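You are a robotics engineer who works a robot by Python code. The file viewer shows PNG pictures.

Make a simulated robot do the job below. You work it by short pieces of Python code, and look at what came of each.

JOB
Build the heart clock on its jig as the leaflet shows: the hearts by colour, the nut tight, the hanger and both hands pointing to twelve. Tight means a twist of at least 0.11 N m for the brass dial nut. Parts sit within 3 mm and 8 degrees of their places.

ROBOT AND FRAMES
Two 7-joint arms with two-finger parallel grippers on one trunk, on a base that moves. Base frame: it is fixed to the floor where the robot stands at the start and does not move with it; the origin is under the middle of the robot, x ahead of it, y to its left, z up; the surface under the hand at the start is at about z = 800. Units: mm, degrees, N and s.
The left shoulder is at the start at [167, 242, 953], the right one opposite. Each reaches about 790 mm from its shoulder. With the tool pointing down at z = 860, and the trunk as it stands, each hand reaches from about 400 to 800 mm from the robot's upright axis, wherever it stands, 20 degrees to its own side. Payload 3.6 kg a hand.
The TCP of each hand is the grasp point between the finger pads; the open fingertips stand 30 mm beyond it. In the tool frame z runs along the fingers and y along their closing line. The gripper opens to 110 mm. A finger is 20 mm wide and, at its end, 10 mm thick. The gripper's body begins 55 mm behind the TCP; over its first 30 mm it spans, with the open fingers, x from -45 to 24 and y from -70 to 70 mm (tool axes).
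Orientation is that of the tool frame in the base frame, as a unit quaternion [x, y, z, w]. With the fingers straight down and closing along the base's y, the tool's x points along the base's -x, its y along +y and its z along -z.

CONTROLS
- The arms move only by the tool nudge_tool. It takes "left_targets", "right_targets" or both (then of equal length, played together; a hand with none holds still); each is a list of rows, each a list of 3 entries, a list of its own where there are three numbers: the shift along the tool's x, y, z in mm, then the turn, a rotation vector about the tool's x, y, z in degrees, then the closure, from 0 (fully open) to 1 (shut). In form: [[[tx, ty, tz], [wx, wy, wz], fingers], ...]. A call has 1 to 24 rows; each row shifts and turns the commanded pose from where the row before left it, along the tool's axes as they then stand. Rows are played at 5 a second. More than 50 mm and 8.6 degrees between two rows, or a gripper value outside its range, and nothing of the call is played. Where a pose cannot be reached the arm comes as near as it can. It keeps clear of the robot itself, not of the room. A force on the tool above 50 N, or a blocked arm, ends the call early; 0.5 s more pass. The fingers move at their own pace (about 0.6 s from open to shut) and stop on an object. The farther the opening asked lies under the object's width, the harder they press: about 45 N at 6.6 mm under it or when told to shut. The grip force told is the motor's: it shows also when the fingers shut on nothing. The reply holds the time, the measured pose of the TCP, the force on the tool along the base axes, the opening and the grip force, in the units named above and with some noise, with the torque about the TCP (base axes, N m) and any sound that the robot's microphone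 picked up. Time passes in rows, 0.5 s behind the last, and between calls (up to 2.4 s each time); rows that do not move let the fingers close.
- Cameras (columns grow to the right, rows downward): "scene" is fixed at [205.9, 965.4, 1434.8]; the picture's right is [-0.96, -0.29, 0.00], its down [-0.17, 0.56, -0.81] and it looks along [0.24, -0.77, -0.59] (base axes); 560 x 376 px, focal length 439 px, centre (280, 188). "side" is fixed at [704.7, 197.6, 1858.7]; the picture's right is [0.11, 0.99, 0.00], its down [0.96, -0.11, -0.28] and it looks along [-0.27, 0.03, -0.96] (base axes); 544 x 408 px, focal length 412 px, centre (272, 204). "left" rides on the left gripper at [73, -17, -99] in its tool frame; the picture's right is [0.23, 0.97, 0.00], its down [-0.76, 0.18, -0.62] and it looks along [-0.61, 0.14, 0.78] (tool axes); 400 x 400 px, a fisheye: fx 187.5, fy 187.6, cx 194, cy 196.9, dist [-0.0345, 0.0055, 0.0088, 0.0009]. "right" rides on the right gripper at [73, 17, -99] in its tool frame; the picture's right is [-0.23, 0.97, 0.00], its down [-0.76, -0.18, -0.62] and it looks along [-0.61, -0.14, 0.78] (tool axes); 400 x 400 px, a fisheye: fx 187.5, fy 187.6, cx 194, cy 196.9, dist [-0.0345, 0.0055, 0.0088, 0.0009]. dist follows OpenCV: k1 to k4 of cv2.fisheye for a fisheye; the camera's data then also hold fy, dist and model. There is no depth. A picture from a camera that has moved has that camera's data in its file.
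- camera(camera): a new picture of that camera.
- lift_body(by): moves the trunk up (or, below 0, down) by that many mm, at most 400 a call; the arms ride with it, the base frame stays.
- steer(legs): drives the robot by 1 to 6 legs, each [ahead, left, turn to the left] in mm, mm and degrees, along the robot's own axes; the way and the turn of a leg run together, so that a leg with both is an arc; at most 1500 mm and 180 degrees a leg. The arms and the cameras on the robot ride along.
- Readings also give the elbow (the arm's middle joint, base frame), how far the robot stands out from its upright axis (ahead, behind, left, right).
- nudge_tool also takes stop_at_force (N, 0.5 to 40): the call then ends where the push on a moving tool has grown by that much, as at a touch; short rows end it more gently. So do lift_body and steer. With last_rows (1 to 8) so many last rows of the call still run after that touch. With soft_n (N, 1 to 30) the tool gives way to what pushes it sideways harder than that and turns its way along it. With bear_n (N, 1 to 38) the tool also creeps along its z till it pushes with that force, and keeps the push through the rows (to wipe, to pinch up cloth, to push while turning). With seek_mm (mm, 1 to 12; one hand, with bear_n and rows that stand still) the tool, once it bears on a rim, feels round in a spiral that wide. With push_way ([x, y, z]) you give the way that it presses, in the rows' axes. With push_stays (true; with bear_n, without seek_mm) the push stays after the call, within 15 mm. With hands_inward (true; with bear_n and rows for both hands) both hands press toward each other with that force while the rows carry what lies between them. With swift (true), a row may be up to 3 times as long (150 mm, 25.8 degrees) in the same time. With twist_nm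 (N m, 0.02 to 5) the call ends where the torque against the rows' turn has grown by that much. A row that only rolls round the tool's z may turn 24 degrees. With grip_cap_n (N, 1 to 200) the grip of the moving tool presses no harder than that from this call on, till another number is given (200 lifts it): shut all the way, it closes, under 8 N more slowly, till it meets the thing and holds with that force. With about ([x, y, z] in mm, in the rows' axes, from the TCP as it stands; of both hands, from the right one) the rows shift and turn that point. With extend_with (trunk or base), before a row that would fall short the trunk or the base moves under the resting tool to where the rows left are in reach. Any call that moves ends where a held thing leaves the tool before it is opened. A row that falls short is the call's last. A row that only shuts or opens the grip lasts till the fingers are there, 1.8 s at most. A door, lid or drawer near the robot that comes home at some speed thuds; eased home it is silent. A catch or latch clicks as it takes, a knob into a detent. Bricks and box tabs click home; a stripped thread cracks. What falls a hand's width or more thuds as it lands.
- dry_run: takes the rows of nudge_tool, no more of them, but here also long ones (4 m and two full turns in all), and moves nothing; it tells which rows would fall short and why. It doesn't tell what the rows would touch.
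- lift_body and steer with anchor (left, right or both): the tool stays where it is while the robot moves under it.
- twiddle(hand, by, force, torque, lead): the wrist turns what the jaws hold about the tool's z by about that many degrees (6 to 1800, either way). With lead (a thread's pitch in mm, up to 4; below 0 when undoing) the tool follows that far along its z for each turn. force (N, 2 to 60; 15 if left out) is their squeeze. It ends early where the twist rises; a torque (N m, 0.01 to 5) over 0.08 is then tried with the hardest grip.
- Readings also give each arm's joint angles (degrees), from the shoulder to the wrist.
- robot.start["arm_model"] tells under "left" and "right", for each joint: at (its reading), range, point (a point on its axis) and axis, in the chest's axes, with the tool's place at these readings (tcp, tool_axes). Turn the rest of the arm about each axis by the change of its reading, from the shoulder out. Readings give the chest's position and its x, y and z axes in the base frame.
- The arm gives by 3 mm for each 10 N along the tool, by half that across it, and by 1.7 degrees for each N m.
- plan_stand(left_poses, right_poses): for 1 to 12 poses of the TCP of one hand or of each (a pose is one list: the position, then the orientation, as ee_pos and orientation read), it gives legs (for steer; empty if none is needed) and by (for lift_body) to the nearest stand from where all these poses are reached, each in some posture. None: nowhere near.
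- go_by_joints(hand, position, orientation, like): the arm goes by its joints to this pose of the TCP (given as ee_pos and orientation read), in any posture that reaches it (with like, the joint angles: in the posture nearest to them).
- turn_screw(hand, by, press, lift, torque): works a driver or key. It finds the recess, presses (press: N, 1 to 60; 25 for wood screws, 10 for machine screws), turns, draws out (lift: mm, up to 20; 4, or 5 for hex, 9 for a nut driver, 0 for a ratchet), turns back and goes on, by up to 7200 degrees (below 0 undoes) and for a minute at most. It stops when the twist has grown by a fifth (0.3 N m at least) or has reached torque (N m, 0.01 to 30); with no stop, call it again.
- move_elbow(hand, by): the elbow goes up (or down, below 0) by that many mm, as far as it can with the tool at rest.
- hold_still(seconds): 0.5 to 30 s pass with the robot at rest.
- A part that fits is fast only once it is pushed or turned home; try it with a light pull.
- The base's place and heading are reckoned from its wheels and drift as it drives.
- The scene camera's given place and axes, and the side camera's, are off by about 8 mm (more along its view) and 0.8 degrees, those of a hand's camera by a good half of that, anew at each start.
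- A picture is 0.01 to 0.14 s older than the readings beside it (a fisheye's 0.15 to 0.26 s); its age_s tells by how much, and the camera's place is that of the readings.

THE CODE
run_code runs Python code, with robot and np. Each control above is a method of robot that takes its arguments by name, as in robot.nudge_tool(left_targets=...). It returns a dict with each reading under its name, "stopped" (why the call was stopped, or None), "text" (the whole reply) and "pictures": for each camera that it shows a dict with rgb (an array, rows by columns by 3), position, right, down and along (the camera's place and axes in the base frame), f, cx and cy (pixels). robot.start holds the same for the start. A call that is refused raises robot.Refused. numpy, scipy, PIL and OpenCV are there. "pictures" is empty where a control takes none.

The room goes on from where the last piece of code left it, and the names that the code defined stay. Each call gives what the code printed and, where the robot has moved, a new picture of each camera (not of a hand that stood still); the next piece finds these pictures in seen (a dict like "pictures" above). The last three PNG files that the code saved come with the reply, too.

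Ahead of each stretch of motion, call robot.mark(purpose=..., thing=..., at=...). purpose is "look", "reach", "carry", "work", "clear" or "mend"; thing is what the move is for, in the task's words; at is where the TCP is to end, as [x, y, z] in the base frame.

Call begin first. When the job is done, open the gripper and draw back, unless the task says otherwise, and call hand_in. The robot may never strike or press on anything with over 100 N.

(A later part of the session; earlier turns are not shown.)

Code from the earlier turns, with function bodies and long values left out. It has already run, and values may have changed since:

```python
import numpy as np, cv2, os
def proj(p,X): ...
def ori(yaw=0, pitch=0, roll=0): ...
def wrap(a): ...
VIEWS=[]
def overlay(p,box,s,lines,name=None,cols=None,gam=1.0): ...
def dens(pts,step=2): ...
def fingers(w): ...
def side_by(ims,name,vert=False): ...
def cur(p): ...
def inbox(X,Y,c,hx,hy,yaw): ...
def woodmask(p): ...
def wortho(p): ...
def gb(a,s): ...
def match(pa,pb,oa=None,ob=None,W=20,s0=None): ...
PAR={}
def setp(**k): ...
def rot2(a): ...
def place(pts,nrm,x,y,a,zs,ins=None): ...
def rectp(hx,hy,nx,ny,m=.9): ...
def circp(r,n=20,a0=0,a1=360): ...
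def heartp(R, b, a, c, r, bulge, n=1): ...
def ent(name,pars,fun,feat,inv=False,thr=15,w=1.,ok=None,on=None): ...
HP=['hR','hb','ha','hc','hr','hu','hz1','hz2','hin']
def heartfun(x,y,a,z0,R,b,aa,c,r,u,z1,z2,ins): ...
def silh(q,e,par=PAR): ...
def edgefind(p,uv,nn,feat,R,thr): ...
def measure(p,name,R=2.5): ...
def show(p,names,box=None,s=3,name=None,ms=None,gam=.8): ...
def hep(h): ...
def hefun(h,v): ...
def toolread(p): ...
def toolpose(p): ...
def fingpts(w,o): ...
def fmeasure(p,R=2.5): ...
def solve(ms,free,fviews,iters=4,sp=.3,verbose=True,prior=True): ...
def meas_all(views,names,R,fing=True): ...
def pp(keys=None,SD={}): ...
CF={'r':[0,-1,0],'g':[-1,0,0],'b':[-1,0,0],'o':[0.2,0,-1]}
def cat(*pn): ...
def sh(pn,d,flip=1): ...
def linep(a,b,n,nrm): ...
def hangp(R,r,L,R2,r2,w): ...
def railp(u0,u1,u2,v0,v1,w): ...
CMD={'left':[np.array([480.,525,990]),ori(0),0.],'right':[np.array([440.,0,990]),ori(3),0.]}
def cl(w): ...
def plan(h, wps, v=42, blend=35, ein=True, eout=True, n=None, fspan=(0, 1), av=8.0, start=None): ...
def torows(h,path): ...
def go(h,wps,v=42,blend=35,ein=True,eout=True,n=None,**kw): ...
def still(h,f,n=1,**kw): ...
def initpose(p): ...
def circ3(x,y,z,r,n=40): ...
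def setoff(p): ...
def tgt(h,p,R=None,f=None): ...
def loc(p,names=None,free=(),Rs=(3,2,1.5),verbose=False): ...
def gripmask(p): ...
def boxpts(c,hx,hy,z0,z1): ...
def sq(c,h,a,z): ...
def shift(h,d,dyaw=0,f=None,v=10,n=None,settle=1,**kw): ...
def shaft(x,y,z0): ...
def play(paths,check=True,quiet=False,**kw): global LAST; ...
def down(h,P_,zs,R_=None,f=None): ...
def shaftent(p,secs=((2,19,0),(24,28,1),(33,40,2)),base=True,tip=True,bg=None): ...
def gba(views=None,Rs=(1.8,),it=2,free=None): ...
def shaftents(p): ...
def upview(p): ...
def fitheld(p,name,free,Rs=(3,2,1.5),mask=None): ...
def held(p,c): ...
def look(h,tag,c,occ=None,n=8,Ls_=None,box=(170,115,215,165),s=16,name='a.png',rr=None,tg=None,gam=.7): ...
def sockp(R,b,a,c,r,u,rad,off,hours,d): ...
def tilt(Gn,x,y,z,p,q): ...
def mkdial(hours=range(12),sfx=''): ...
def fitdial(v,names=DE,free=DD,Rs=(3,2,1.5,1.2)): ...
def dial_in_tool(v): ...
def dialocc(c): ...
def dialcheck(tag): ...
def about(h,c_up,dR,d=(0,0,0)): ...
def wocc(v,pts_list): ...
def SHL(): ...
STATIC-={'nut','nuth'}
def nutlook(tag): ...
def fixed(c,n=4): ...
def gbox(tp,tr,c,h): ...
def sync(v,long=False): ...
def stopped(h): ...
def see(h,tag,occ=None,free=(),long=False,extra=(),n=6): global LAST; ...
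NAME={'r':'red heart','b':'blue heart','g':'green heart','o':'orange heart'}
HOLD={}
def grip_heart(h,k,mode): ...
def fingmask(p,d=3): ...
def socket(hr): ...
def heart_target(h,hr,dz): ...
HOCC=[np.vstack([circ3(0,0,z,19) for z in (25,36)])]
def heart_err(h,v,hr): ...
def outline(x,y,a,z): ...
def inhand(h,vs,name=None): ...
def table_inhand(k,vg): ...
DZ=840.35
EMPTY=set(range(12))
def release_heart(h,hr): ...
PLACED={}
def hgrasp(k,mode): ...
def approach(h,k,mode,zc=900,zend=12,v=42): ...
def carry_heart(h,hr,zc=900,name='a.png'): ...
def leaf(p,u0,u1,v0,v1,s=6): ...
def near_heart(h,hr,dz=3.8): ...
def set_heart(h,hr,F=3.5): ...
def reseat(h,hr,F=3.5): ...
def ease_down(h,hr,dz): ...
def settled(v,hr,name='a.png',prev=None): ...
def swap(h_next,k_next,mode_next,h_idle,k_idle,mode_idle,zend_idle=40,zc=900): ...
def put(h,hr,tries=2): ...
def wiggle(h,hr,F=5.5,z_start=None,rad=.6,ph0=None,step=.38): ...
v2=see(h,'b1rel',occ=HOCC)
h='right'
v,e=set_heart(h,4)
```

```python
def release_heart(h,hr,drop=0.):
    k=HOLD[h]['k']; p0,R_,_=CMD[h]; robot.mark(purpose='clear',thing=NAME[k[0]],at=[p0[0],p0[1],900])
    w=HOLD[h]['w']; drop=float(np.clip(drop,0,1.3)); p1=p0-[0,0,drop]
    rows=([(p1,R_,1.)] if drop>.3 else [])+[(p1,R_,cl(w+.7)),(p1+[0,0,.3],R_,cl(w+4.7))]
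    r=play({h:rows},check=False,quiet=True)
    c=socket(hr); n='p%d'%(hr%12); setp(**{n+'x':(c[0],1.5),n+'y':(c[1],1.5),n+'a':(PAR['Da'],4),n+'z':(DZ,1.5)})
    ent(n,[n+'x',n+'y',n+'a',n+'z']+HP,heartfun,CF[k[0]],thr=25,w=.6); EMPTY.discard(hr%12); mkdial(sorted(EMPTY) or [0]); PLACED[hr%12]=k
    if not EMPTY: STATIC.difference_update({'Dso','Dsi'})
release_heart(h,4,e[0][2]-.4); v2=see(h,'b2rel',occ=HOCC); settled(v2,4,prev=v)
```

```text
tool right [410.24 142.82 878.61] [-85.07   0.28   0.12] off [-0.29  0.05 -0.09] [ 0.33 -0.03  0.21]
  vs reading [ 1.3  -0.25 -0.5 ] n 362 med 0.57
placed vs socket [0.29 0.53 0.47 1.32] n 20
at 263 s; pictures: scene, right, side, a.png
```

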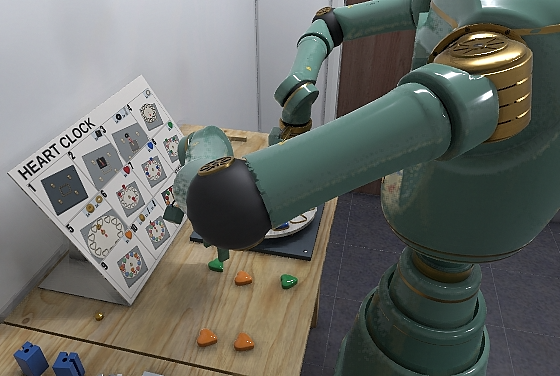

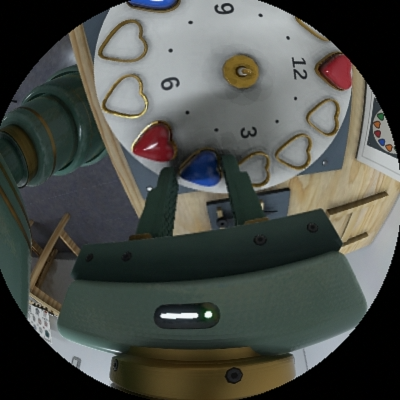

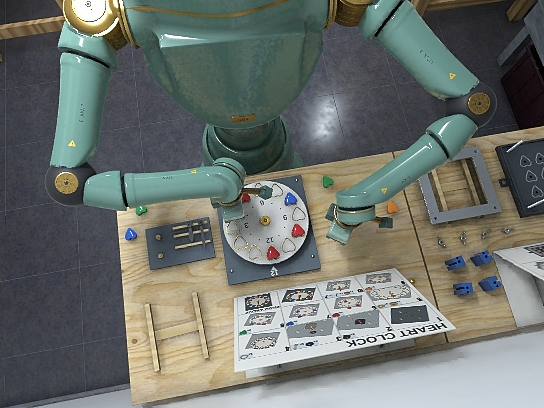

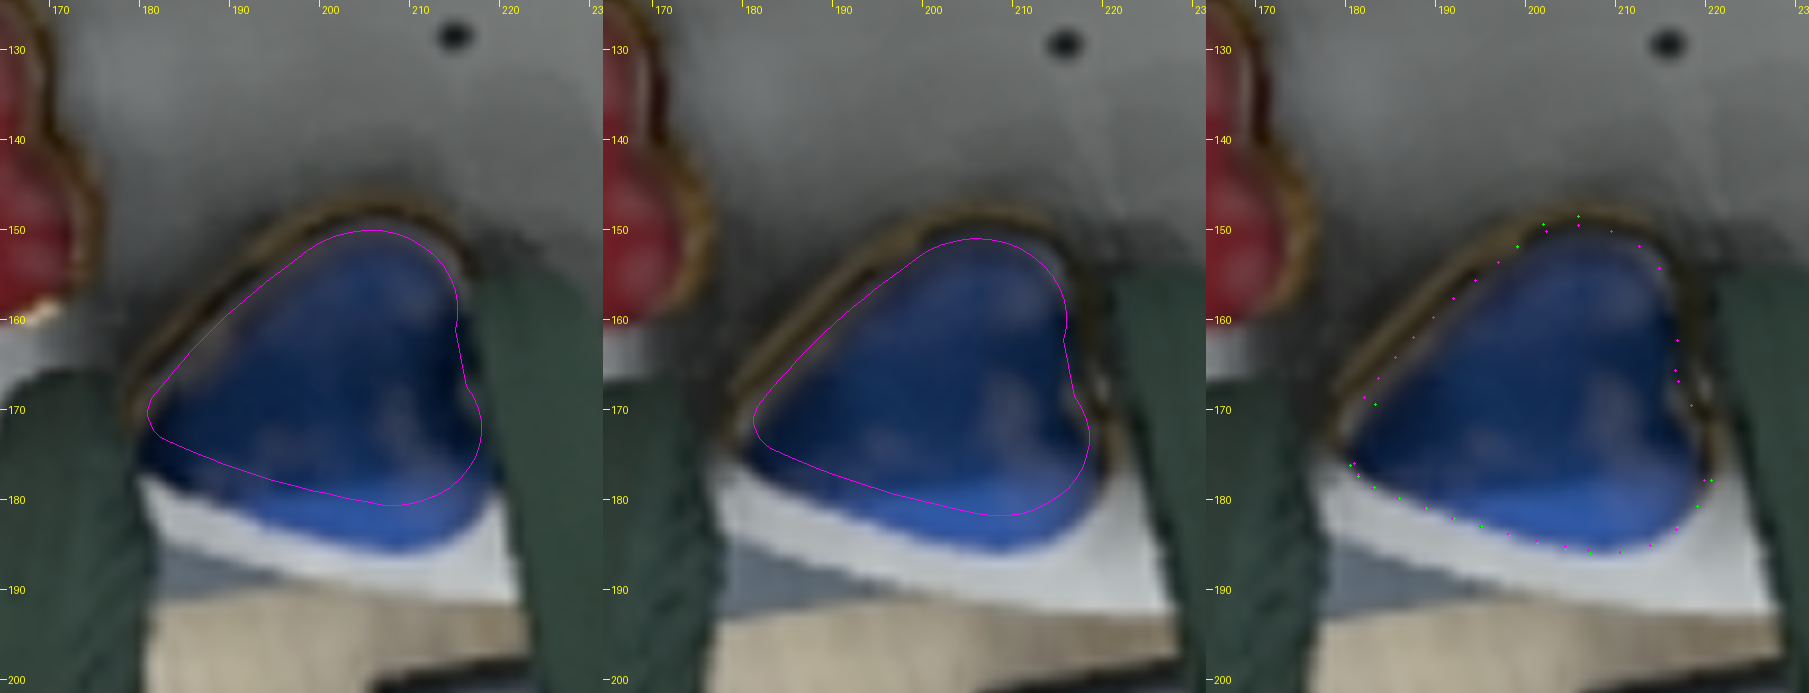

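```python
def carry_heart(h,hr,zc=900,name='a.png',dz=7,via=None):
    k=HOLD[h]['k']; vg=[x for x in VIEWS if x['tag']==k+'grip'][-1]
    c,ya=table_inhand(k,vg); ax=HOLD[h]['mode']=='axis'
    if ax: setp(Kx=(c[0],.15),Ka=(90,.5),Ky=(2.2,.04))
    else: setp(Kx=(c[0],.3),Ka=(ya,1.5))
    ims=inhand(h,[vg])
    g,ya=heart_target(h,hr,dz); p0=CMD[h][0]
    robot.mark(purpose='carry',thing=NAME[k[0]],at=[g[0],g[1],g[2]-dz])
    pth=plan(h,[((p0[0],p0[1],zc),),((g[0],g[1],zc),ori(ya)),(g,)],v=40,blend=[32,16])
    r=play({h:pth+[pth[-1]]}); assert not r['stopped'] and abs(r[h+'_grip_width']-HOLD[h]['w'])<1,'lost'
    v=see(h,k+'above',occ=HOCC,free=['Dx','Dy','Da'],long=True)
    ims=inhand(h,[vg,v]); e,da,w,ya=heart_err(h,v,hr)
    if name: side_by(ims+[overlay(cur(v),(165,135,232,202),9,[outline(*socket(hr),PAR['Da'],DZ+1.9)],gam=.8)],name)
    return v
def fetch(h,k,mode,zc=900):
    robot.mark(purpose='reach',thing=NAME[k[0]],at=list(hgrasp(k,mode)[0]))
    r=play({h:approach(h,k,mode,zc=zc)}); assert not r['stopped']
    return see(h,k+'hover',free=[k+'x',k+'y',k+'a'],long=True)
fetch('right','b3','axis')
v=grip_heart(h,'b3','axis')
v=carry_heart(h,1,zc=897)
```

```text
t=265.5 stopped=None
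 right p=[429.7, -136.8, 847.3] ypr=[-79.7   0.2  -0.1] F=[0.1, 0.1, -0.1] T=[0.01, 0.01, 0.0] w=40.7 gf=0.2 q=[79, 67, -107, 114, -132, 75, -68]
tool right [ 430.23 -136.58  847.39] [-79.77   0.1   -0.2 ] off [0.02 0.77 0.76] [ 0.06  0.22 -0.18]
  vs reading [ 0.92  0.35 -0.17] n 144 med 0.92
b3x=434.04±0.28, b3y=-138.03±0.23, b3a=11.54±1.53
t=267.7 stopped=None
 right p=[430.2, -136.6, 834.8] ypr=[-78.4   0.   -0.3] F=[-0.1, 0.6, 2.0] T=[0.04, -0.02, 0.05] w=31.0 gf=22.6 q=[77, 66, -108, 112, -132, 73, -69]
tool right [ 431.35 -137.9   835.44] [-7.848e+01  5.000e-02 -3.400e-01] off [-0.6   0.55  0.81] [-0.02  0.34 -0.02]
  vs reading [ 1.18 -0.11  0.36] n 116 med 1.14
from table pose [  0.69   2.82 -36.  ] 90.0
Kx=0.61±0.12, Ky=2.20±0.04, Ka=90.11±0.48
t=270.7 stopped=None
 right p=[524.7, 185.0, 884.9] ypr=[-85.2  -0.1   0.1] F=[-0.3, -0.2, -0.6] T=[0.01, 0.03, -0.03] w=31.0 gf=22.6 q=[82, 10, -99, 82, -130, 91, -48]
tool right [525.56 184.11 885.13] [-85.16  -0.14   0.18] off [0.5  1.23 1.77] [-0.12 -0.19  0.23]
  vs reading [ 0.57 -0.41 -0.28] n 314 med 0.54
Dx=449.76±0.20, Dy=219.90±0.27, Da=4.62±0.07
Kx=0.61±0.10, Ky=2.20±0.04, Ka=90.25±0.46
heart vs socket [0.72 0.56 8.78] yaw 0.46
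at 271 s; pictures: scene, right, side, a.png
```

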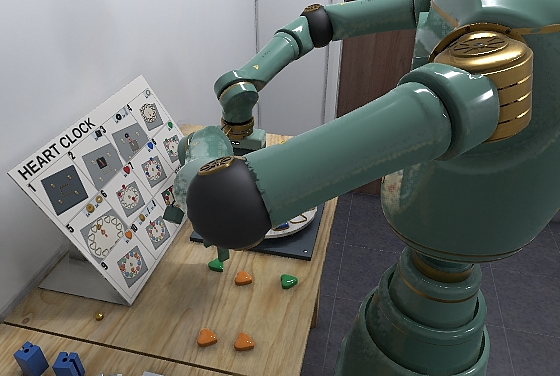

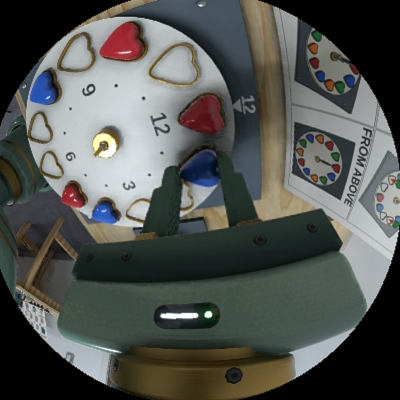

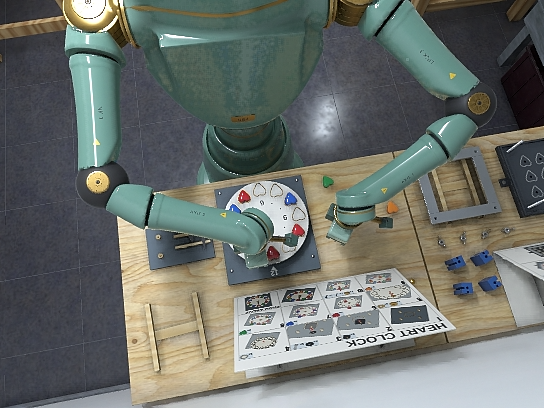

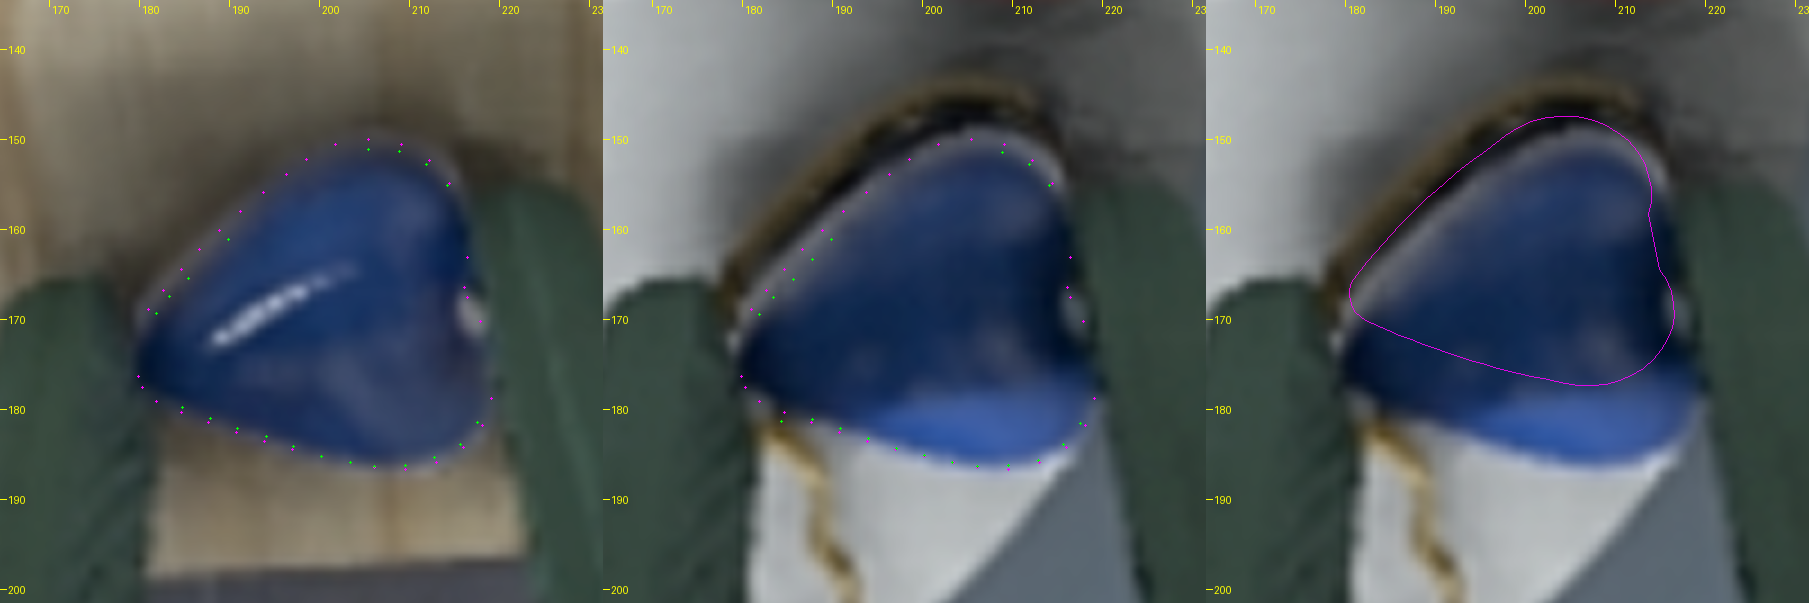

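```python
def put(h,hr,tries=1):
    v,e=set_heart(h,hr)
    while e[0][2]>1.9 and tries>0:
        tries-=1; v,e=reseat(h,hr)
    if e[0][2]>1.9:
        overlay(cur(v),(165,125,232,202),9,[outline(*socket(hr),PAR['Da'],DZ+1.9)],'a.png',gam=.8); return False
    release_heart(h,hr,e[0][2]-.4); v2=see(h,HOLD[h]['k']+'rel',occ=HOCC); settled(v2,hr,prev=v); return True
print(put(h,1,0))
```

```text
t=272.4 stopped=stopped in row 6 (right hand): the force on the tool changed by as much as was asked; the commanded pose now lies on the row's line, as far along as the tool got
 right p=[524.7, 185.0, 879.7] ypr=[-85.7  -0.2   0.2] F=[0.0, -1.0, 0.7] T=[-0.02, 0.01, -0.02] w=31.0 gf=22.3 q=[81, 10, -100, 81, -130, 91, -48]
tool right [524.92 184.16 879.31] [-85.69  -0.19   0.25] off [-0.04  0.67 -0.39] [-0.17 -0.27 -0.07]
  vs reading [ 0.44 -0.21  0.02] n 314 med 0.52
Dx=449.45±0.19, Dy=219.35±0.26, Da=4.64±0.07
heart vs socket [0.42 1.08 2.96] yaw -0.09
False
at 272 s; pictures: scene, right, side, a.png
```

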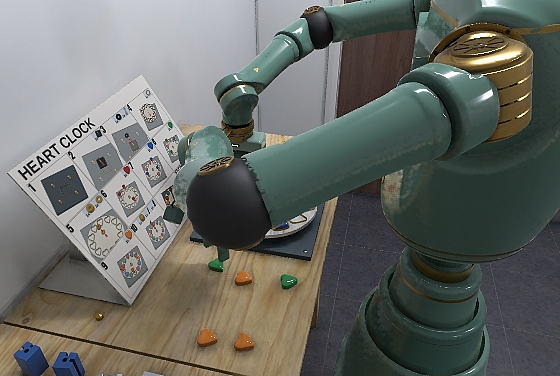

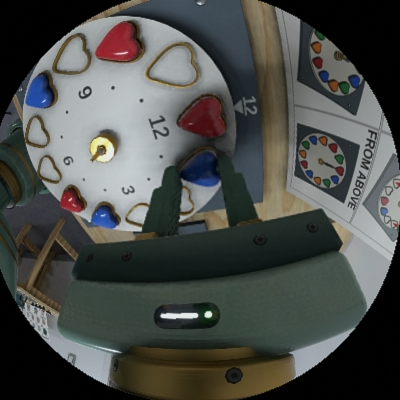

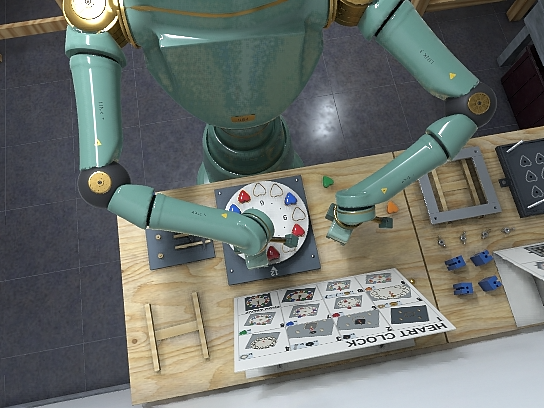

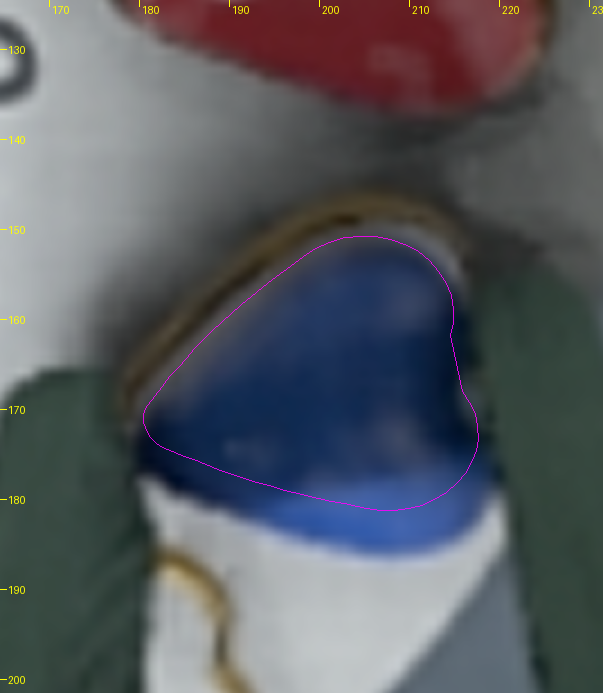

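```python
def finish(h,hr,v,e):
    if e[0][2]>1.9:
        overlay(cur(v),(165,125,232,202),9,[outline(*socket(hr),PAR['Da'],DZ+1.9)],'a.png',gam=.8); return False
    release_heart(h,hr,e[0][2]-.4); v2=see(h,HOLD[h]['k']+'rel',occ=HOCC); settled(v2,hr,prev=v); return True
v,e=reseat(h,1); print(finish(h,1,v,e))
```

```text
t=274.0 stopped=stopped in row 5 (right hand): the force on the tool changed by as much as was asked; the commanded pose now lies on the row's line, as far along as the tool got
 right p=[524.8, 184.2, 880.3] ypr=[-85.7  -0.2   0.1] F=[1.3, -1.3, 1.2] T=[-0.07, 0.0, 0.02] w=31.0 gf=22.1 q=[81, 10, -100, 81, -130, 91, -47]
tool right [523.98 183.05 878.48] [-85.66  -0.2    0.15] off [-0.94 -0.76 -0.91] [-0.15 -0.1  -0.02]
  vs reading [-0.5  -0.27 -1.27] n 317 med 0.54
Dx=449.71±0.17, Dy=219.34±0.25, Da=4.66±0.07
heart vs socket [-0.85 -0.05  2.13] yaw -0.07
False
at 274 s; pictures: scene, side, a.png
```

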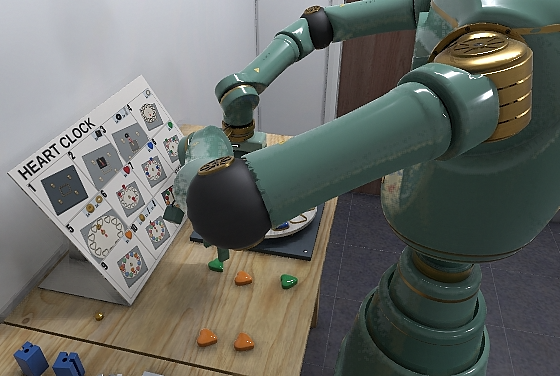

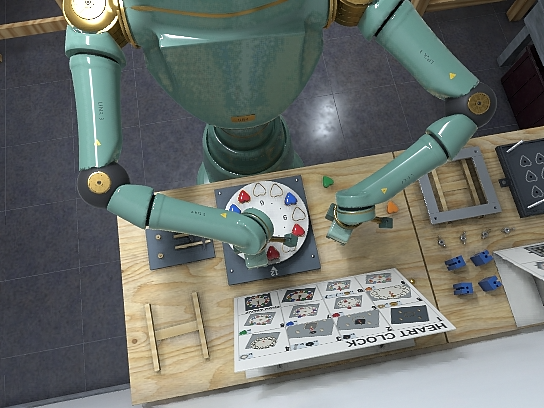

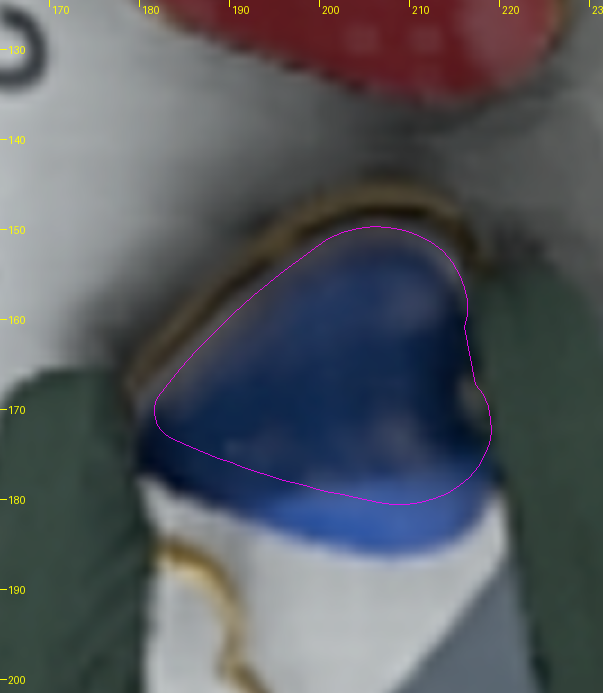

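```python
CMD[h][0][2]+=.3
v,e=wiggle(h,1,F=4.5,rad=.45,ph0=0.,step=.45); print(finish(h,1,v,e))
```

```text
t=276.1 stopped=stopped in row 8 (right hand): the force on the tool changed by as much as was asked; the commanded pose now lies on the row's line, as far along as the tool got
 right p=[524.6, 183.1, 876.3] ypr=[-85.5   0.2  -0.1] F=[1.1, -0.3, 0.0] T=[0.0, 0.01, 0.04] w=31.0 gf=22.9 q=[81, 11, -100, 81, -130, 90, -48]
tool right [524.23 182.25 876.16] [-85.6    0.24   0.09] off [-0.7  -0.84 -0.15] [ 0.25 -0.08 -0.01]
  vs reading [ 0.12  0.1  -1.05] n 311 med 0.54
Dx=449.41±0.19, Dy=219.09±0.25, Da=4.68±0.07
heart vs socket [-0.37 -0.35 -0.21] yaw -0.04
tool right [524.69 181.98 876.06] [-8.557e+01  1.800e-01 -8.000e-02] off [ 0.19 -0.58 -0.41] [0.11 0.12 0.02]
  vs reading [-0.14 -0.62 -0.24] n 302 med 0.47
placed vs socket [ 0.35  0.77 -0.05  0.21] n 16
True
at 277 s; pictures: scene, right, side, a.png
```

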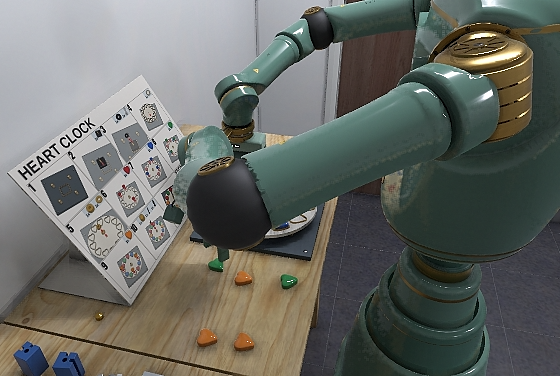

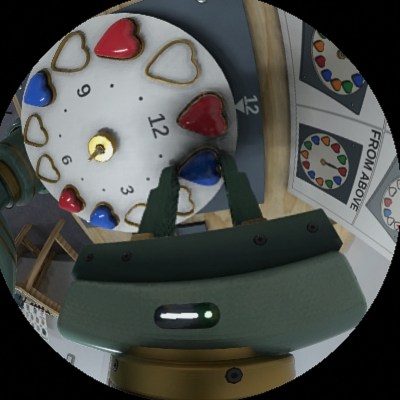

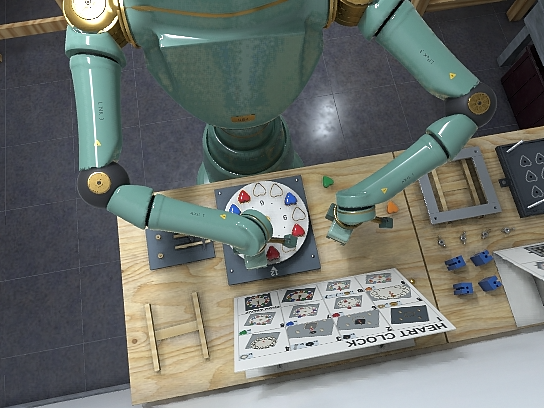

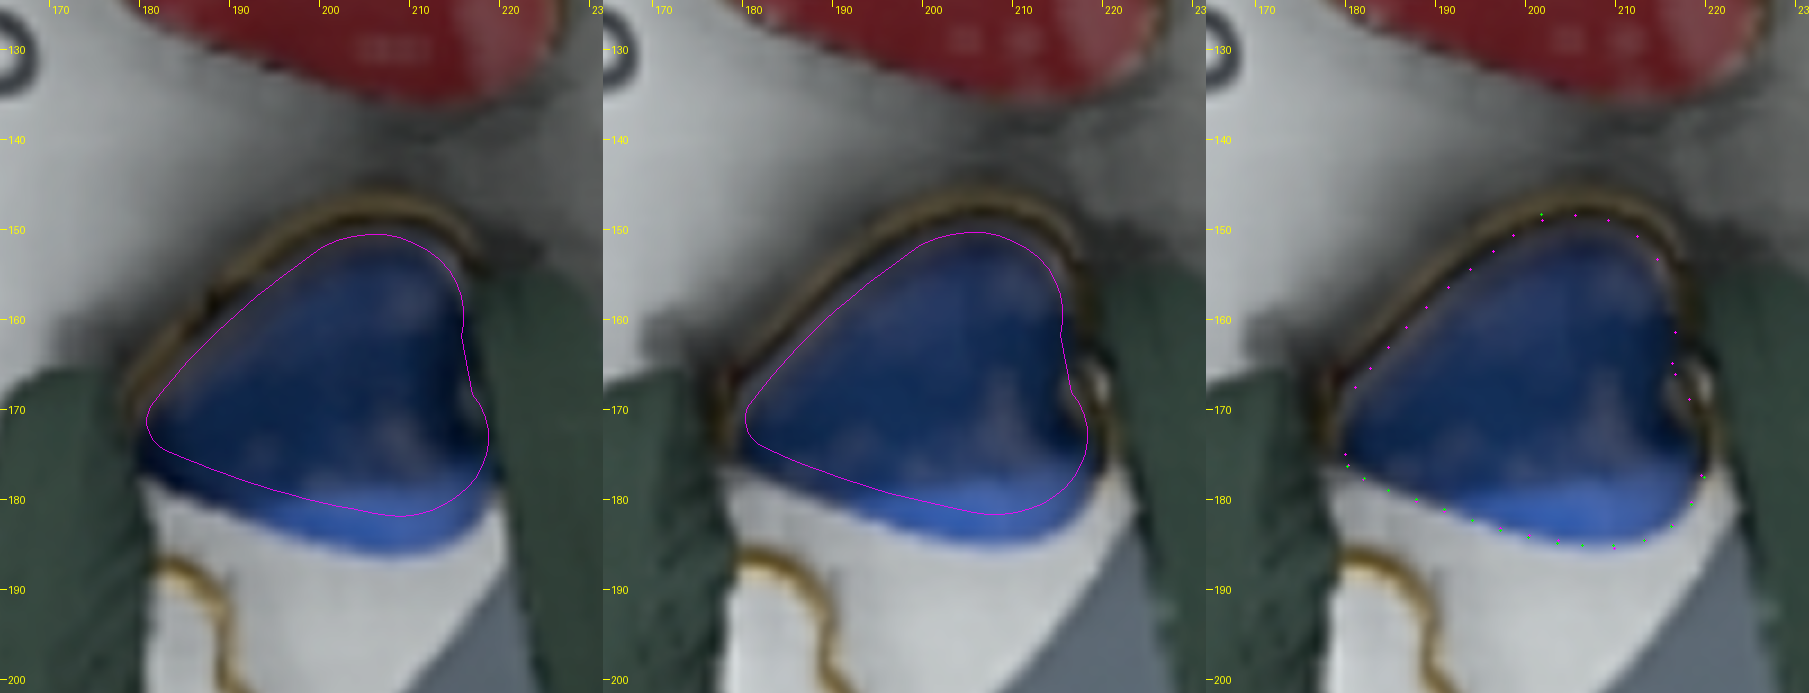

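```python
swap('left','g1','axis','right','g3','axis')
h='left'
v=grip_heart(h,'g1','axis')
v=carry_heart(h,11,zc=897)
```

```text
t=280.1 stopped=None
 left p=[493.5, 400.3, 845.3] ypr=[-123.7    0.2   -0. ] F=[-0.2, -0.2, -0.4] T=[-0.01, 0.01, 0.02] w=40.7 gf=0.1 q=[77, 43, -101, 102, 94, -83, -36]
 right p=[365.5, -110.6, 876.4] ypr=[-69.4   0.3   0.1] F=[0.0, 0.9, -0.5] T=[0.01, 0.0, -0.01] w=40.7 gf=0.1 q=[84, 72, -114, 131, -140, 78, -67]
tool right [ 366.23 -111.05  875.77] [-6.935e+01  3.100e-01  2.000e-02] off [ 1.31 -1.79  1.14] [ 0.3   0.1  -0.17]
  vs reading [0.7  0.3  0.02] n 138 med 0.41
g3x=368.31±0.32, g3y=-109.85±0.27, g3a=20.97±1.77
tool left [494.62 400.68 845.57] [-1.2364e+02  9.0000e-02  7.0000e-02] off [-0.23 -0.14 -1.06] [ 0.04 -0.11  0.07]
  vs reading [-0.05 -0.6   0.12] n 80 med 0.79
g1x=497.15±0.28, g1y=399.65±0.29, g1a=-30.89±1.47
t=282.2 stopped=None
 left p=[494.2, 401.6, 833.9] ypr=[-121.    0.    0.] F=[-1.0, -0.5, 1.8] T=[0.01, 0.0, 0.01] w=31.1 gf=22.6 q=[76, 42, -101, 100, 93, -81, -35]
tool left [495.36 401.72 833.95] [-1.2099e+02 -4.0000e-02 -2.0000e-02] off [ 0.03  0.99 -0.68] [-0.03  0.03 -0.1 ]
  vs reading [ 0.14 -0.34  0.22] n 46 med 0.5
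from table pose [  0.84   2.61 -34.52] 90.1
Kx=0.76±0.12, Ky=2.20±0.04, Ka=90.00±0.48
t=284.4 stopped=None
 left p=[517.0, 270.3, 880.7] ypr=[-85.4  -0.2   0.1] F=[-0.4, -0.2, -0.6] T=[0.01, 0.04, -0.01] w=31.1 gf=21.7 q=[83, 22, -102, 92, 102, -87, 13]
tool left [517.57 270.68 880.79] [-8.544e+01 -3.100e-01  6.000e-02] off [-0.04  2.13 -1.08] [-0.3  -0.08 -0.13]
  vs reading [-0.24 -0.04  0.37] n 221 med 0.53
Dx=450.28±0.28, Dy=220.86±0.38, Da=4.56±0.11
Kx=0.68±0.10, Ky=2.21±0.04, Ka=89.96±0.46
heart vs socket [-0.97  0.4   5.93] yaw -0.05
at 284 s; pictures: scene, right, left, side, a.png
```

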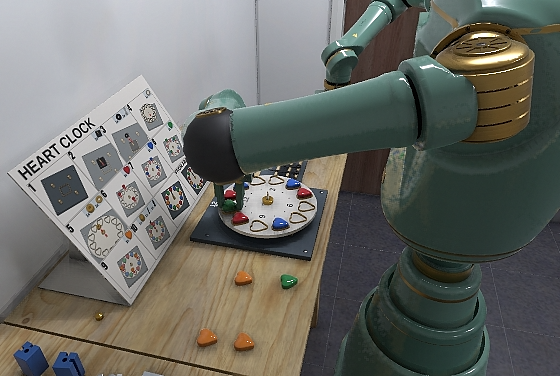

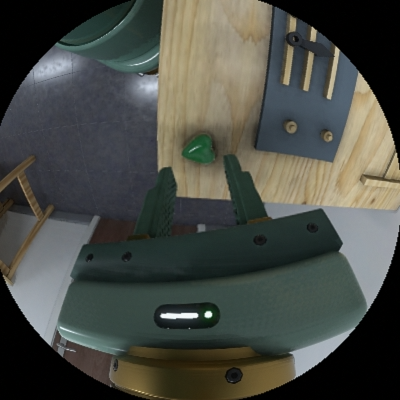

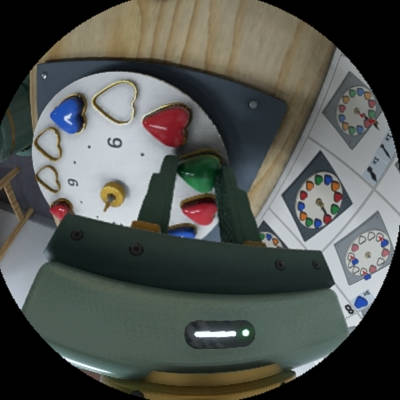

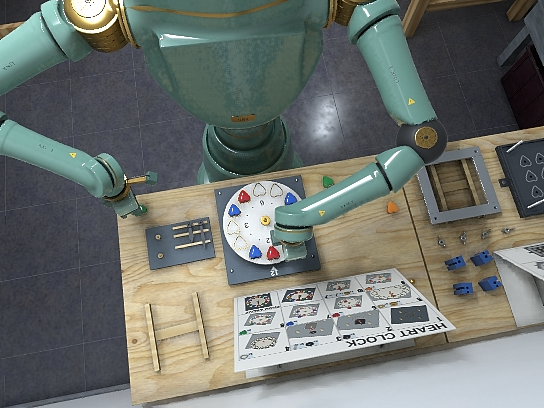

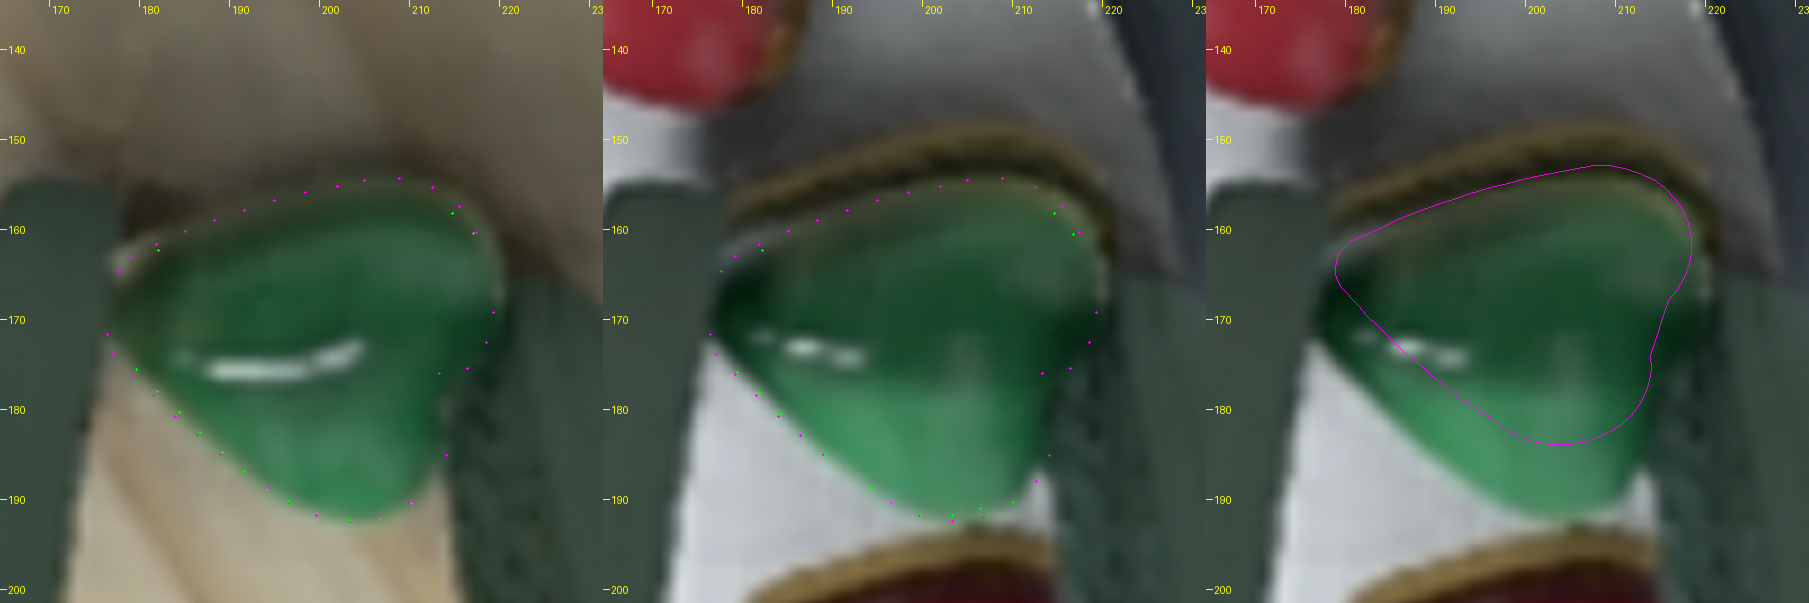

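```python
im=show(v,[n for n in STATIC],(20,50,300,260),5,ms=v['ms']); side_by([im],'a.png')
for m in v['ms']: print(m.get('name',m.get('e')),len(m['uv']),np.median(m['r']).round(2),np.median(np.abs(m['r'])).round(2))
```

```text
De 18 0.12 0.19
edge 3 2.51 2.51
Dsi 93 0.22 0.41
jig 14 1.02 1.27
Dso 93 0.19 0.79
at 284 s; pictures: a.png
```

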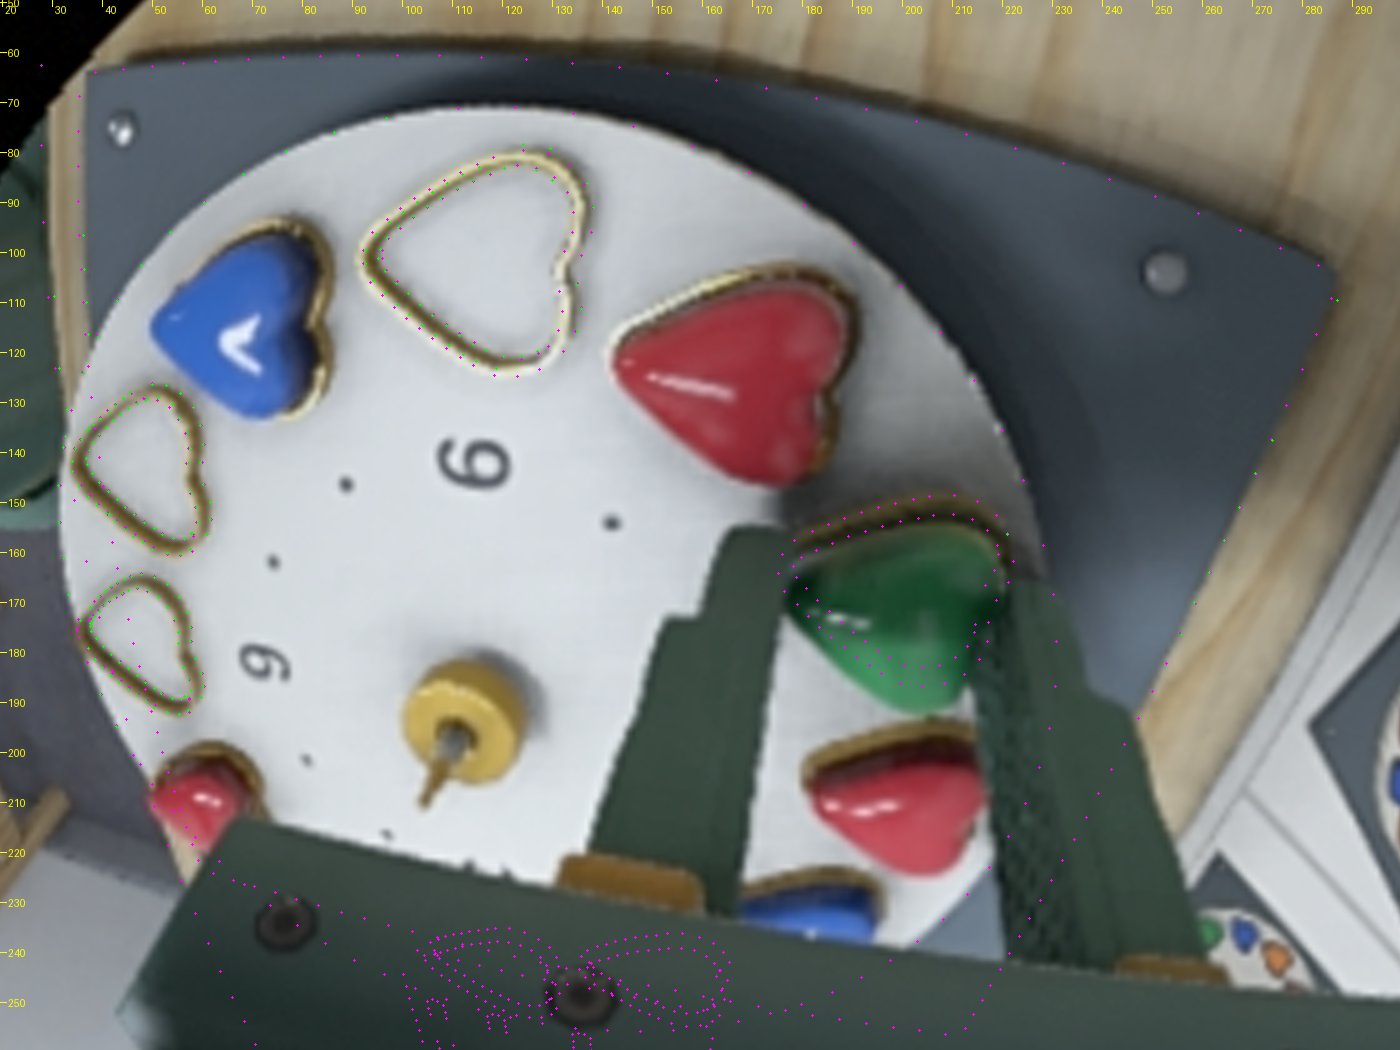

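```python
def check_placed(vs,hrs,name='a.png',half=30):
    ims=[]
    for hr in hrs:
        n='p%d'%(hr%12); c=socket(hr); setp(**{n+'x':(c[0],1.5),n+'y':(c[1],1.5),n+'a':(PAR['Da'],4),n+'z':(DZ,1.5)})
        for q in vs:
            uv=proj(cur(q),np.r_[c,DZ+4][None])[0]; x,y=int(uv[0]),int(uv[1])
            ims.append(show(q,[n],(x-half,y-half,x+half,y+half),8))
    side_by(ims,name)
check_placed([v],[8,10,5])
```

```text
at 284 s; pictures: a.png
```

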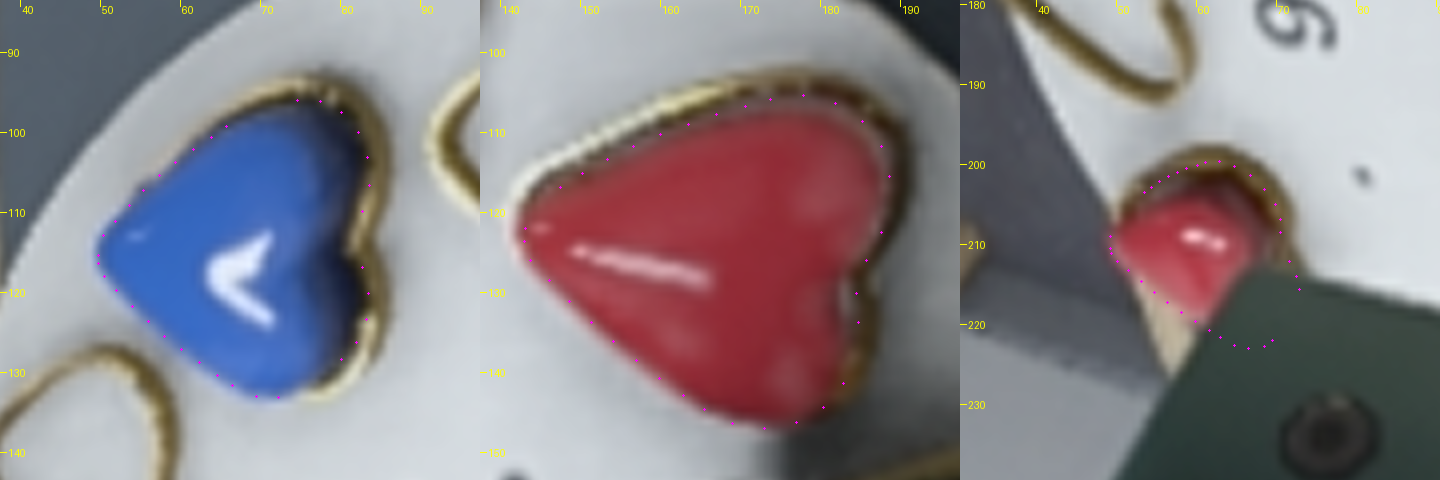

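```python
PAR['Dy']=220.3; PAR['Dx']=450.2
robot.mark(purpose='carry',thing='green heart',at=list(heart_target(h,11,0)[0]))
v,e=wiggle(h,11,F=4.5,rad=.45,ph0=-1.57,step=.5); print(finish(h,11,v,e))
```

```text
t=286.4 stopped=stopped in row 7 (left hand): the force on the tool changed by as much as was asked; the commanded pose now lies on the row's line, as far along as the tool got
 left p=[517.7, 271.1, 877.5] ypr=[-85.4  -0.1   0.1] F=[2.4, -1.3, 1.0] T=[-0.03, -0.03, 0.04] w=31.1 gf=21.8 q=[83, 22, -102, 91, 102, -87, 13]
tool left [518.07 271.19 877.58] [-85.39  -0.21   0.14] off [-0.44  1.2   0.51] [-0.2  -0.15  0.01]
  vs reading [ 0.07 -0.02 -0.19] n 214 med 0.51
Dx=450.10±0.27, Dy=220.44±0.38, Da=4.69±0.11
heart vs socket [-0.14  1.23  2.72] yaw -0.12
False
at 286 s; pictures: scene, side, a.png
```

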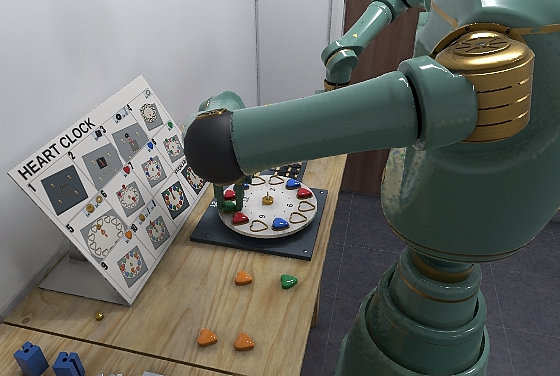

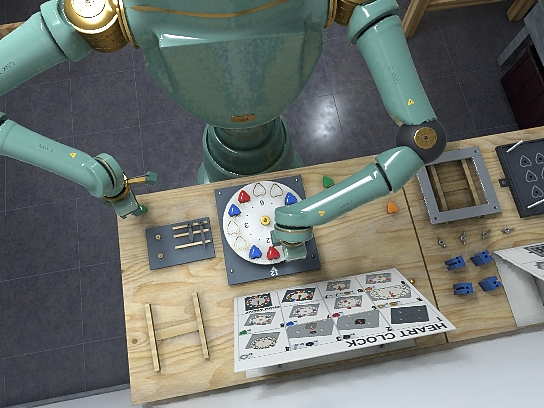

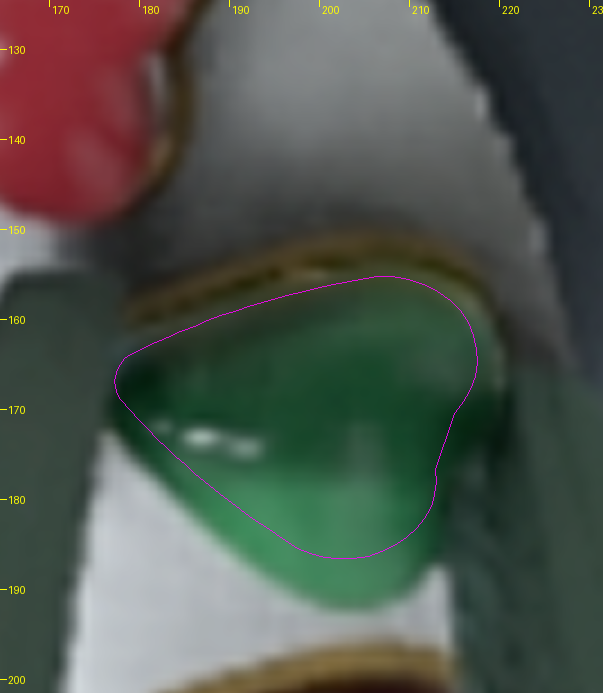

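```python
def rewiggle(h,hr,e,F=4.5,rad=.4,step=.5):
    g,ya=heart_target(h,hr,0); z0=CMD[h][0][2]; ph0=np.arctan2(-e[0][1],-e[0][0])
    rows=[(np.r_[g[:2],z0+.4],ori(ya),1.)]; z=z0-.3; i=0
    while z>g[2]-2.0:
        dz=z-g[2]; rr=rad*np.clip((dz+.3)/1.3,0,1); a=ph0+i*np.pi/2
        rows.append((np.r_[g[:2]+rr*np.array([np.cos(a),np.sin(a)]),z],ori(ya),1.)); z-=step if dz>0.4 else .8; i+=1
    r=play({h:rows},stop_at_force=F); stopped(h)
    v=see(h,HOLD[h]['k']+'in',occ=HOCC,free=['Dx','Dy','Da']); return v,heart_err(h,v,hr)
e=heart_err(h,v,11); print(CMD[h][0],heart_target(h,11,0))
v,e=rewiggle(h,11,e); print(finish(h,11,v,e))
```

```text
heart vs socket [-0.14  1.23  2.72] yaw -0.12
[518.2624646  270.67389326 877.50365133] (array([518.30393037, 269.8344346 , 874.86707211]), np.float64(-85.26305636993195))
t=288.4 stopped=stopped in row 8 (left hand): the force on the tool changed by as much as was asked; the commanded pose now lies on the row's line, as far along as the tool got
 left p=[518.5, 269.1, 875.2] ypr=[-85.5   0.    0. ] F=[-0.1, 0.5, 2.7] T=[0.0, 0.02, 0.0] w=31.1 gf=22.5 q=[83, 21, -102, 90, 102, -87, 12]
tool left [518.64 269.36 874.51] [-8.553e+01  3.000e-02  1.000e-02] off [ 0.32 -0.28 -0.69] [ 0.03 -0.01 -0.26]
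  vs reading [-0.16 -0.02 -0.28] n 213 med 0.45
Dx=450.35±0.29, Dy=220.21±0.38, Da=4.69±0.11
heart vs socket [ 0.09 -0.23 -0.35] yaw -0.26
tool left [518.09 270.35 874.65] [-8.505e+01 -2.000e-02 -3.000e-02] off [-0.43  0.89 -0.25] [-0.03  0.03  0.29]
  vs reading [ 0.44  0.23 -0.51] n 214 med 0.54
placed vs socket [-0.29  0.5   0.31 -0.67] n 19
True
at 289 s; pictures: scene, left, side, a.png
```

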